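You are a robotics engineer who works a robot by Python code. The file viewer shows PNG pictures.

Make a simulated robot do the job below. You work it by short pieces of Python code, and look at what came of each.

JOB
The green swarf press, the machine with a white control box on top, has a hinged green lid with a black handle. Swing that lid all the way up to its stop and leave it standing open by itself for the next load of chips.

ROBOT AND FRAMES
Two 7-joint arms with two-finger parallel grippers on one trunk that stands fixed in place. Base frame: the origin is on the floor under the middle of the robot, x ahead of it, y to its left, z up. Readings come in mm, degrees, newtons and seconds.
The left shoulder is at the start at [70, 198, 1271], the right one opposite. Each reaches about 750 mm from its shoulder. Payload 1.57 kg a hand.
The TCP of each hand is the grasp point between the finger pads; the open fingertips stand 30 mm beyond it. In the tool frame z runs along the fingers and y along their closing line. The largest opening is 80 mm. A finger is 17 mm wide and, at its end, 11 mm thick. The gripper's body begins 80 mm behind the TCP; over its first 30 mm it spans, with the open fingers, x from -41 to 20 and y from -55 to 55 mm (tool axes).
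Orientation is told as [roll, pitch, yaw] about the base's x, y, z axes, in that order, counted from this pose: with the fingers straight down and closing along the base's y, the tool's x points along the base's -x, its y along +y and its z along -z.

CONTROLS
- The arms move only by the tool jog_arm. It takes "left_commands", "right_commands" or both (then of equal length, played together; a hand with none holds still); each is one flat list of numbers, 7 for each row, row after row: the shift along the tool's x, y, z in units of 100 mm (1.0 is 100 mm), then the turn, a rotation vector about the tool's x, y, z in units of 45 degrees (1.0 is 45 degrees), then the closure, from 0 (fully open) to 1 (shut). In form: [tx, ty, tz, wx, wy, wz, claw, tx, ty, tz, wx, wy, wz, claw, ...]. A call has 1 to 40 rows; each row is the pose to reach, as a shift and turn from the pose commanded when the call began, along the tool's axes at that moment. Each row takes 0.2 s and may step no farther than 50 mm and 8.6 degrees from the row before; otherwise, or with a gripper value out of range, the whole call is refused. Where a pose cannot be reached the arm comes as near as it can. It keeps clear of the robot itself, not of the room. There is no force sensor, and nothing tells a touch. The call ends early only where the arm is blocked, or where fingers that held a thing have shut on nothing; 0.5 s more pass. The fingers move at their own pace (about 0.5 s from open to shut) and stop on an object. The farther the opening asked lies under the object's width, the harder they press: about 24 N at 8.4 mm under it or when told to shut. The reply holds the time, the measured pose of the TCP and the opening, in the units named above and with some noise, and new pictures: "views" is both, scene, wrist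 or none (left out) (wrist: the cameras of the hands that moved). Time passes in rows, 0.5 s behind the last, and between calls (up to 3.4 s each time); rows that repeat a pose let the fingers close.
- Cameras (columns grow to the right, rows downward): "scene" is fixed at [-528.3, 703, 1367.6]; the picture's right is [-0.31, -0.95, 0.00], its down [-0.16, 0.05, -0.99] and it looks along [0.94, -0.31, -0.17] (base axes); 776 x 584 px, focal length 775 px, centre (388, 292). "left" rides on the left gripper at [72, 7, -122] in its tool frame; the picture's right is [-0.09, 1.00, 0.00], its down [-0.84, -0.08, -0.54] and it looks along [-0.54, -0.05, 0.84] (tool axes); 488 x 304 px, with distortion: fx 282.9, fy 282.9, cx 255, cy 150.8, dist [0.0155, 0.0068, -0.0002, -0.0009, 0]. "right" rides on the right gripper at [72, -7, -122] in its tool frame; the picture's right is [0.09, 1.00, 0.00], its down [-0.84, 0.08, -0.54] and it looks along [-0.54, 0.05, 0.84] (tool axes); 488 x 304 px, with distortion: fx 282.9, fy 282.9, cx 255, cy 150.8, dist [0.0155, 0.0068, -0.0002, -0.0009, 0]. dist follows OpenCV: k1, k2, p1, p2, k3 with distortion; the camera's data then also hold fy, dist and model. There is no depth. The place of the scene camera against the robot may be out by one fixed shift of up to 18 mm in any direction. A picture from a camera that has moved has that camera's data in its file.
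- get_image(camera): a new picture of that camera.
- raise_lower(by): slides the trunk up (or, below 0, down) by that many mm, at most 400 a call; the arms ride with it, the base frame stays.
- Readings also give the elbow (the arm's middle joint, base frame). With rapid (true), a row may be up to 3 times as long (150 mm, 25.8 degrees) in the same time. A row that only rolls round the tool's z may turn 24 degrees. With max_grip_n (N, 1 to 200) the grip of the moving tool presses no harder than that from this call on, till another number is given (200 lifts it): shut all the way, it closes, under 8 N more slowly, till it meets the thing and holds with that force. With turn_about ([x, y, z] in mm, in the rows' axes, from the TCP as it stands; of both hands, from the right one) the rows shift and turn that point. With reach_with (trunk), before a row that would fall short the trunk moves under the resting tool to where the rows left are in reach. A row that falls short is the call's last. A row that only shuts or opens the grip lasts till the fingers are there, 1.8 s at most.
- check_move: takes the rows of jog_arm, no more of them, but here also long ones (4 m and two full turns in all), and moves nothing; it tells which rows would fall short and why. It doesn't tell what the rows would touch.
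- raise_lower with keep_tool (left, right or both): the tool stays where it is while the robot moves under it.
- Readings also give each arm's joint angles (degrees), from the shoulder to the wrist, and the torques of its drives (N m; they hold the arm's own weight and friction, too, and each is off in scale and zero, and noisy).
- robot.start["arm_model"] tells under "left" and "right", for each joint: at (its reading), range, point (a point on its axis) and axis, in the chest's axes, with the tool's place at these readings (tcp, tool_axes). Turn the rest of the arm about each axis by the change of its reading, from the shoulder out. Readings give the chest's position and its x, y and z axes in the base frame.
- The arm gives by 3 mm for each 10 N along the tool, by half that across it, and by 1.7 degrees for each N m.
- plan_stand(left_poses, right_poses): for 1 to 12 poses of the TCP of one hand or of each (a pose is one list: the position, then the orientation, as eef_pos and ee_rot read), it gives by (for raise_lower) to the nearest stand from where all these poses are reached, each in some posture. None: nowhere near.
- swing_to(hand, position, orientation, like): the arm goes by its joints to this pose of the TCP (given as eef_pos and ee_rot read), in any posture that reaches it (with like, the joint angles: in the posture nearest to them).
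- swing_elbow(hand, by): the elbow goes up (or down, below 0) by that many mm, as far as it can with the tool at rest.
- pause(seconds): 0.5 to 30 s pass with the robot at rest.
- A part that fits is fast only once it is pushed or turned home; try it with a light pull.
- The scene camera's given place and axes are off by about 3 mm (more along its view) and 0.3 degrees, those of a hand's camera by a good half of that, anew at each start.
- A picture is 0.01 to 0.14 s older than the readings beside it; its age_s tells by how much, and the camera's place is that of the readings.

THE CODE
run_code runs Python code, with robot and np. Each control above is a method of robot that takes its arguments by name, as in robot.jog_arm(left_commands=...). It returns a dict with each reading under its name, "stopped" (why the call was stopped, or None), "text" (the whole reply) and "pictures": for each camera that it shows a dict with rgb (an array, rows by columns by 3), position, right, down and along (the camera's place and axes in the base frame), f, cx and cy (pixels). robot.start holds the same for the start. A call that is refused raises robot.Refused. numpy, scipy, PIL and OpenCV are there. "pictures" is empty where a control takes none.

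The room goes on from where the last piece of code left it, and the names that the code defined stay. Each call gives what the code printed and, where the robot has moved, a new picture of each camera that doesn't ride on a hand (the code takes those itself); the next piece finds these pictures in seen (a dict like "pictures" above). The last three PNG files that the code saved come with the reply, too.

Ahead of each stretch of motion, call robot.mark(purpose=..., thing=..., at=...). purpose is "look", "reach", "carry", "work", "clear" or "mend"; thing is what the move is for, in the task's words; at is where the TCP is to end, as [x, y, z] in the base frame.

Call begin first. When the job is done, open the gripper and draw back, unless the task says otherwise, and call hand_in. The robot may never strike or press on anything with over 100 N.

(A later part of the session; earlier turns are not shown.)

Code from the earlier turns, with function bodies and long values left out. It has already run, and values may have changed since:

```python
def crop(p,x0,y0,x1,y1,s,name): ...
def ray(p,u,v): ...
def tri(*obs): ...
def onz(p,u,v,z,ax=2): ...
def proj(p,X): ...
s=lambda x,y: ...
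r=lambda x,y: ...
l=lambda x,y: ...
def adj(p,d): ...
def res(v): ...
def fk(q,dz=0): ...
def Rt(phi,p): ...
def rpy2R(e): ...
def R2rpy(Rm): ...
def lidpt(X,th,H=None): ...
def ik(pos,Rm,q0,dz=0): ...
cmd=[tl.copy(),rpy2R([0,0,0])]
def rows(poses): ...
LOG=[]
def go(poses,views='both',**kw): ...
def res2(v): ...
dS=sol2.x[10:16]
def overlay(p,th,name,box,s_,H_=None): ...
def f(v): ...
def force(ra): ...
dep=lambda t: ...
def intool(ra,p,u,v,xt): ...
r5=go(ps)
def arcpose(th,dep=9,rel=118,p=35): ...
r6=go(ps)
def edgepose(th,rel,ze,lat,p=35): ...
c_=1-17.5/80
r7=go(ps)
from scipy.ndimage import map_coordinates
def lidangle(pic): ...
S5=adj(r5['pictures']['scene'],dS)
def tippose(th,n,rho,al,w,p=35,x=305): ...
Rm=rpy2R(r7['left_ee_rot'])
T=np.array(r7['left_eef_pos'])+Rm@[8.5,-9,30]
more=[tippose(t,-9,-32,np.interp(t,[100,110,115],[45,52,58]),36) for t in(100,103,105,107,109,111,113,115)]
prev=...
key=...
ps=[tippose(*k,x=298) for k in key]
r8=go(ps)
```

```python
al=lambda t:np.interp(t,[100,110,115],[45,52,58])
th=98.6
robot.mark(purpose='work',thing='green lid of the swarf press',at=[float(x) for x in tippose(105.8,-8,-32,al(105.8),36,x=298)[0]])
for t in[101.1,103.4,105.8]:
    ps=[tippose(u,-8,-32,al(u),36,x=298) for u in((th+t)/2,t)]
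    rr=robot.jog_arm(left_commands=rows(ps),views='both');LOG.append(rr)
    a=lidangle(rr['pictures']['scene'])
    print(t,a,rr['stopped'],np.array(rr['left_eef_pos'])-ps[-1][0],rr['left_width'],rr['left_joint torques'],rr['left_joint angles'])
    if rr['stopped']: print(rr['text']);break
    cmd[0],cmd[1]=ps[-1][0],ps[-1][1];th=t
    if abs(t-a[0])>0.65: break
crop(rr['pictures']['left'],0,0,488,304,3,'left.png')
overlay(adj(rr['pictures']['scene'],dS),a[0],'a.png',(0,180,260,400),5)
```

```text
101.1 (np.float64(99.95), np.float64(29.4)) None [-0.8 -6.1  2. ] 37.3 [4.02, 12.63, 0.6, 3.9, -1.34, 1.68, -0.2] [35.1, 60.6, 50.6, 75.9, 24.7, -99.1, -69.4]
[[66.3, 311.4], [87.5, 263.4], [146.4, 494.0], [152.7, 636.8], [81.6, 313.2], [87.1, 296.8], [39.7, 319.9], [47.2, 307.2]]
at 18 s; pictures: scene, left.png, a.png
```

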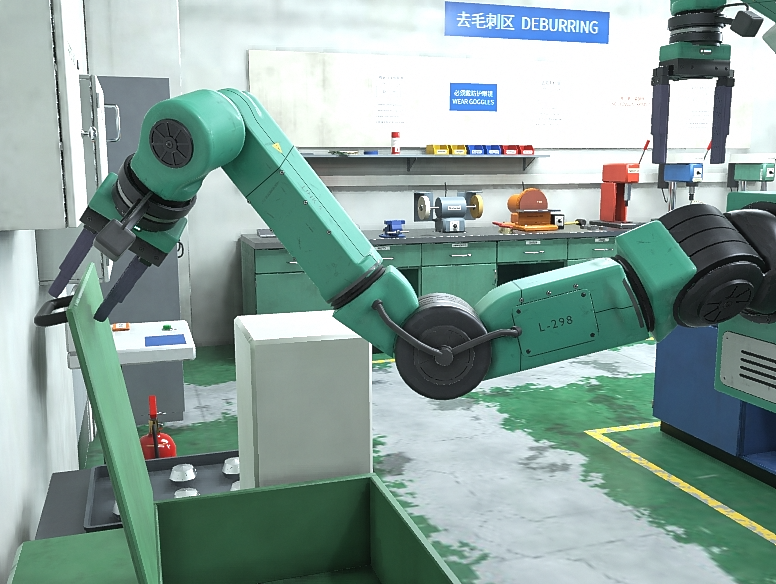

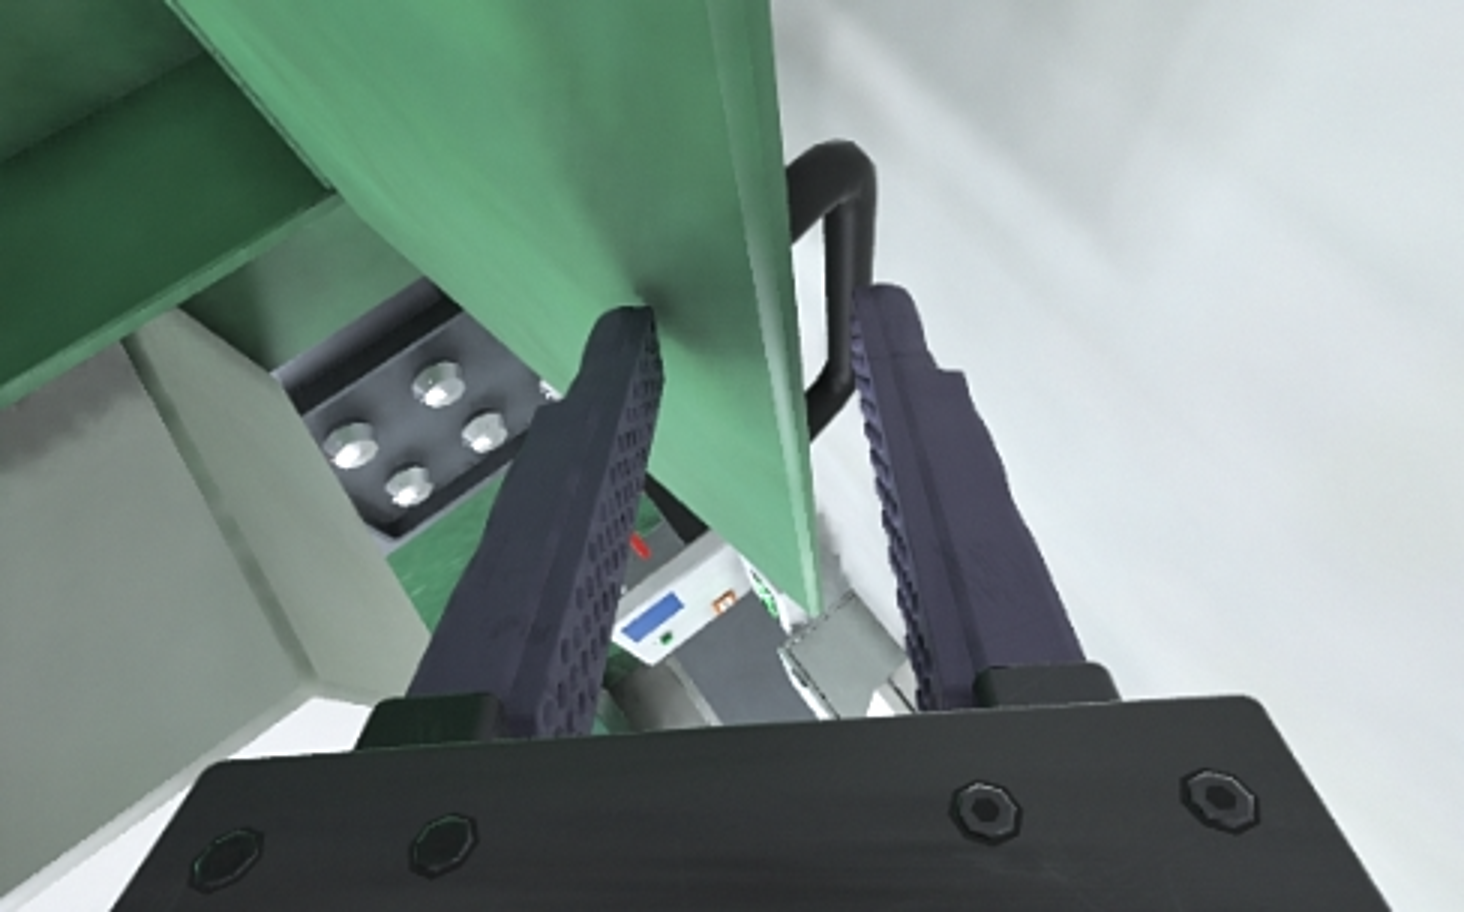

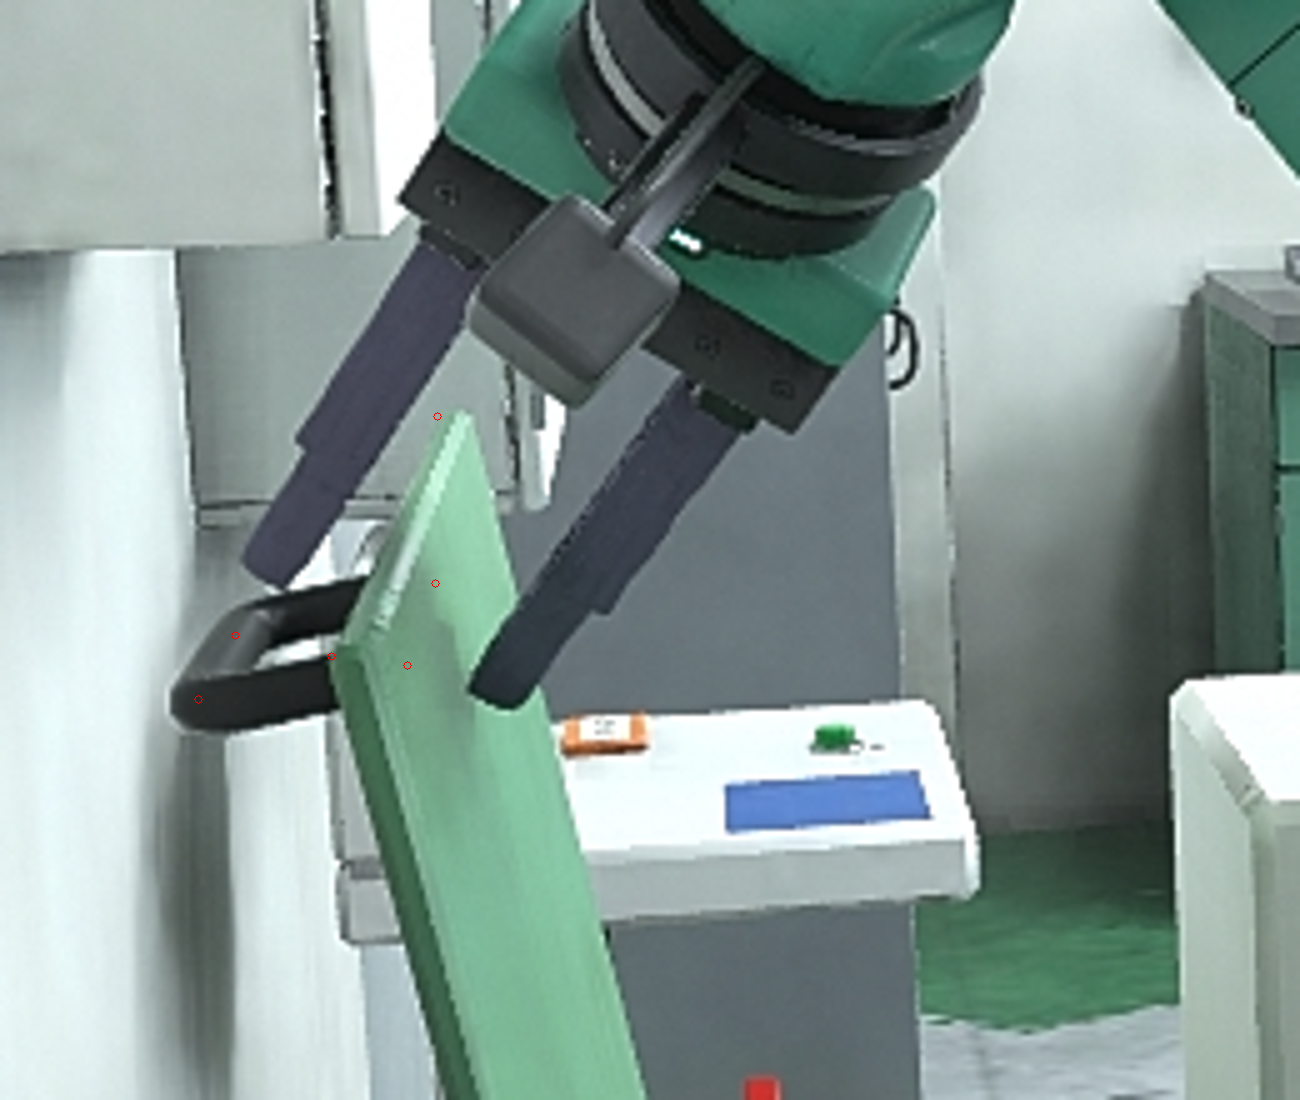

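```python
gi=robot.get_image(camera='scene');print(gi['text']);print(lidangle(gi['pictures']['scene']))
q=np.array(rr['left_joint angles'])
tip=lambda q:(lambda f:f[0]+f[1]@[8.5,-18,30])(fk(q))
J=np.array([(tip(q+np.eye(7)[i]*0.01)-tip(q))/np.radians(0.01)/1000 for i in range(7)])
for ra,rb in((r8,r7),(rr,r8),(rr,r7)):
    dt=np.array(ra['left_joint torques'])-rb['left_joint torques'];W=np.array([1,1,1,1,5,5,5])
    print(np.linalg.lstsq(J*W[:,None],dt*W,rcond=None)[0])
print(rr['text'])
```

```text
taken
(np.float64(99.95), np.float64(29.9))
[-0.1  2.9 -1. ]
[-0.6  4.9  0.4]
[-0.7  7.8 -0.6]
time_s: 18.1
left_eef_pos: [287.0, 740.5, 1248.0]
left_ee_rot: [39.7, -28.4, -21.8]
left_width: 37.3
left_joint angles: [35.1, 60.6, 50.6, 75.9, 24.7, -99.1, -69.4]
left_joint torques: [4.02, 12.63, 0.6, 3.9, -1.34, 1.68, -0.2]
left_elbow: [145.1, 423.5, 1193.4]
right_eef_pos: [332.5, 3.8, 1395.3]
right_ee_rot: [0.1, 0.1, -0.1]
right_width: 80.0
right_joint angles: [139.7, 14.0, -78.1, 80.7, 138.8, -115.5, 83.9]
right_joint torques: [6.97, 2.5, 2.92, -3.63, -0.62, 0.02, 0.02]
right_elbow: [227.7, -232.6, 1465.7]
left joints allow a turn about the tool's z of: [110.0, -280.0]
trunk travel left (down, up): [-844.0, 96.0]
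chest position: [3.2, -1.9, 1270.9]
chest axes: [[1.0, -0.0003, -0.0016], [0.0003, 1.0, 0.0015], [0.0016, -0.0015, 1.0]]
at 18 s; pictures: none, as the robot has not moved
```

```python
ps=[tippose(101.9,-8,-32,al(101.9),36,x=298)]
robot.mark(purpose='work',thing='green lid of the swarf press',at=[float(x) for x in ps[-1][0]])
r10=go(ps,views='scene')
print(lidangle(r10['pictures']['scene']))
dt=np.array(r10['left_joint torques'])-r7['left_joint torques'];print(np.linalg.lstsq(J*W[:,None],dt*W,rcond=None)[0])
```

```text
time_s: 18.7
left_eef_pos: [287.0, 742.5, 1248.1]
left_ee_rot: [38.9, -28.6, -21.6]
left_width: 38.4
left_joint angles: [35.6, 61.6, 49.9, 74.1, 25.4, -98.8, -69.2]
left_joint torques: [4.32, 14.33, 0.95, 4.2, -1.77, 3.0, -0.29]
left_elbow: [144.4, 426.8, 1201.1]
right_eef_pos: [331.3, 2.0, 1394.5]
right_ee_rot: [0.2, 0.1, 0.0]
right_width: 80.0
right_joint angles: [139.7, 14.0, -78.0, 80.6, 138.8, -115.5, 83.9]
right_joint torques: [7.36, 3.27, 2.99, -3.52, -0.64, -0.01, 0.02]
right_elbow: [227.7, -232.6, 1465.7]
left joints allow a turn about the tool's z of: [110.0, -280.0]
trunk travel left (down, up): [-844.0, 96.0]
chest position: [0.8, -4.0, 1271.4]
chest axes: [[1.0, -0.0002, -0.0015], [0.0002, 1.0, 0.0032], [0.0015, -0.0032, 1.0]]
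stopped None | aim [ 287.8  750.7 1245.4] [ 39.9 -28.2 -21.6]
(np.float64(99.95), np.float64(29.9))
[ 0.1 13.9  1. ]
at 19 s; pictures: scene
```

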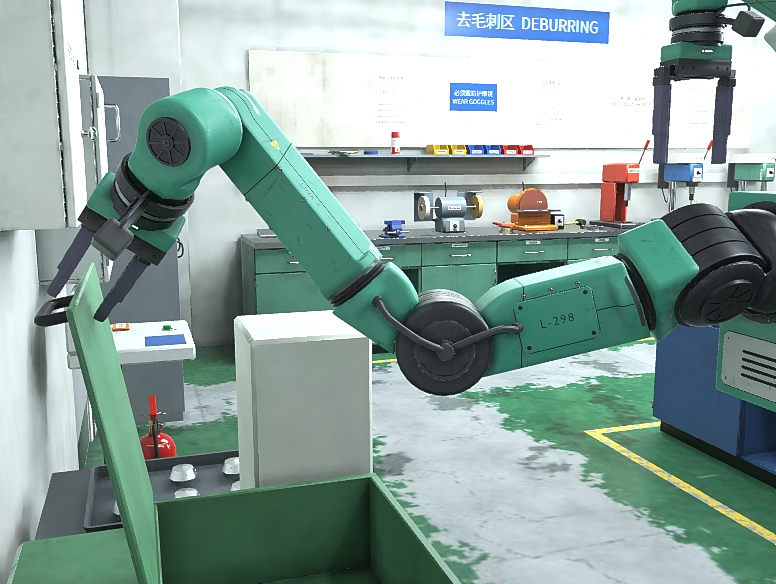

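```python
p0,Rn,_=tippose(100,-8,-32,45,36,x=298)
b=-Rt(35,0)[:,2]
end=np.array([275,610,1350.])
ctrl=p0+b*90
ps=[]
for a,c in[(.06,.48),(.2,.3),(.4,.1),(.62,0),(.82,0),(.95,0),(1,0)]:
    ps.append(((1-a)**2*p0+2*a*(1-a)*ctrl+a*a*end,Rt(35+15*a*a,35+5*a*a),c))
ck=robot.check_move(left_commands=rows(ps))['text'];print(ck)
if 'every row' in ck:
    robot.mark(purpose='clear',thing='green lid of the swarf press',at=[float(x) for x in end])
    r11=go(ps);print(lidangle(r11['pictures']['scene']))
```

```text
every row is in reach
time_s: 21.0
left_eef_pos: [273.5, 608.8, 1352.0]
left_ee_rot: [57.2, -24.6, -32.6]
left_width: 79.5
left_joint angles: [23.2, 56.6, 55.1, 119.9, 32.1, -115.5, -55.4]
left_joint torques: [3.66, 10.01, 0.41, 1.53, -0.06, 0.66, -0.08]
left_elbow: [129.9, 420.7, 1170.2]
right_eef_pos: [331.0, 6.5, 1395.8]
right_ee_rot: [0.0, 0.1, -0.1]
right_width: 80.0
right_joint angles: [139.6, 14.3, -78.1, 81.0, 138.8, -115.5, 83.9]
right_joint torques: [6.9, 2.35, 2.87, -3.69, -0.69, 0.04, 0.01]
right_elbow: [226.2, -235.7, 1468.7]
left joints allow a turn about the tool's z of: [130.0, -220.0]
trunk travel left (down, up): [-844.0, 96.0]
chest position: [2.7, 2.7, 1270.1]
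chest axes: [[1.0, 0.0, -0.0014], [0.0, 1.0, -0.0014], [0.0014, 0.0014, 1.0]]
stopped None | aim [ 275.  610. 1350.] [ 57.3 -24.4 -32.7]
(np.float64(99.95), np.float64(29.4))
at 21 s; pictures: scene, left.png
```

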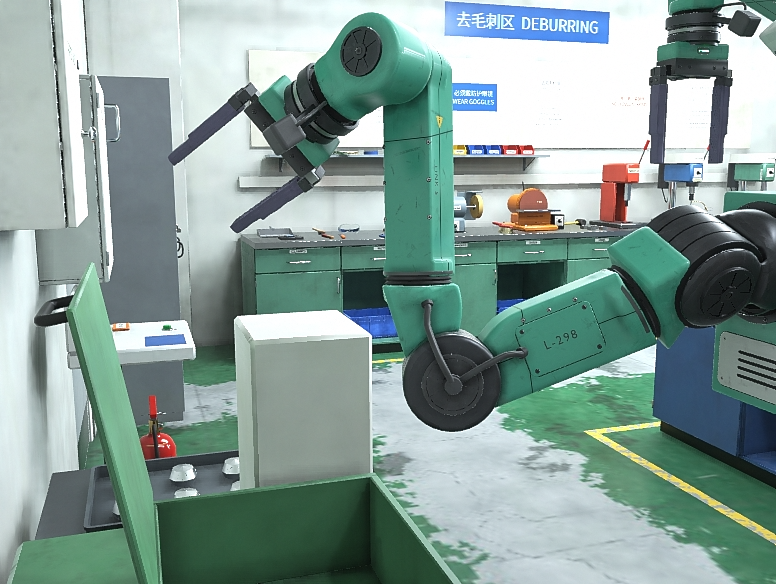

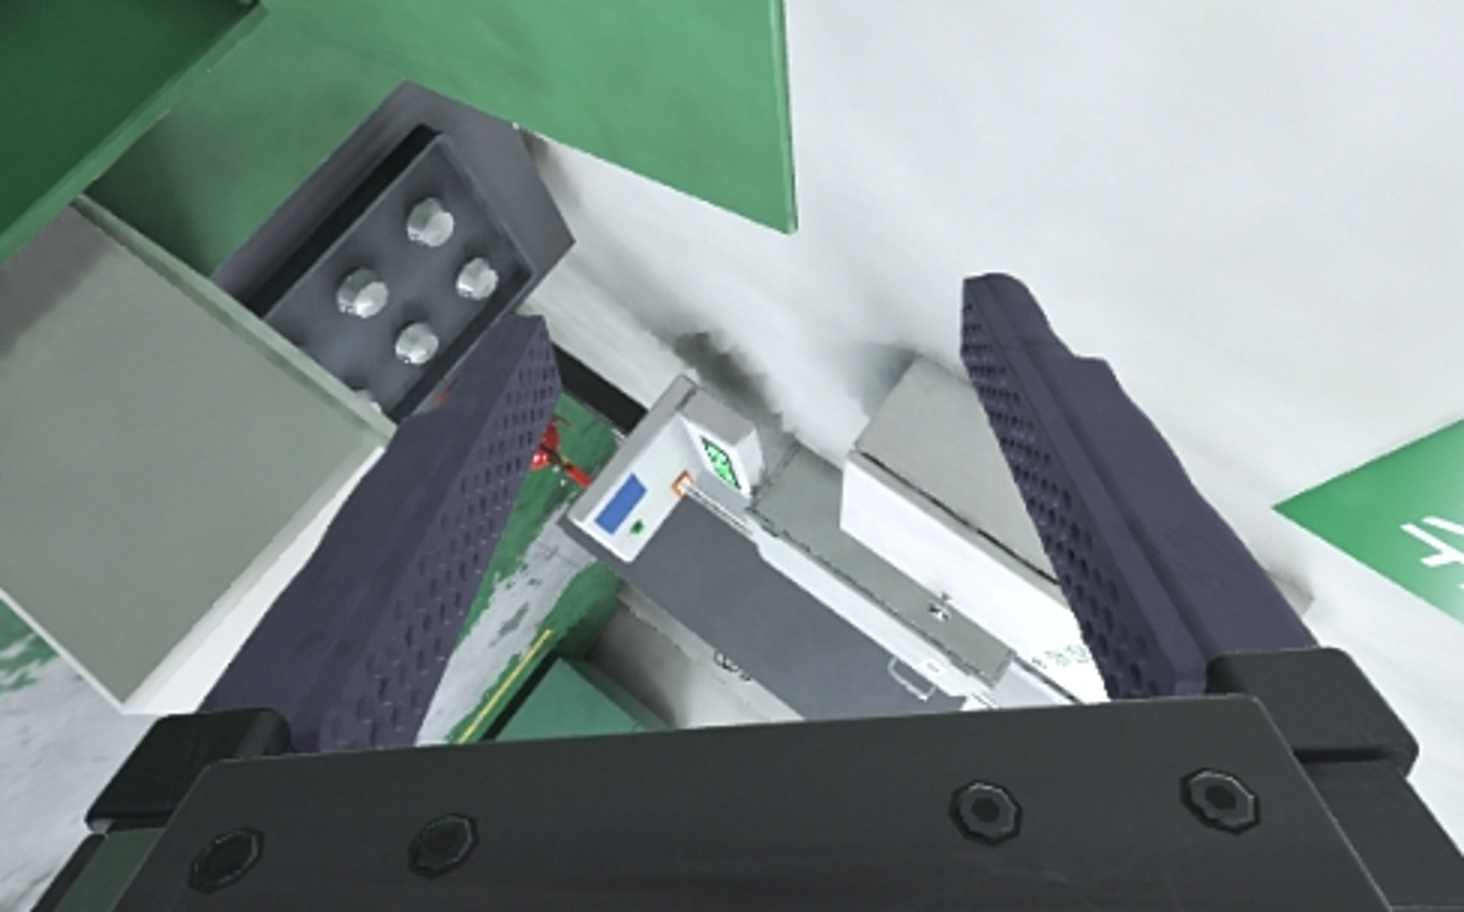

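Request:
hand_in()

```text
Handed in.
```

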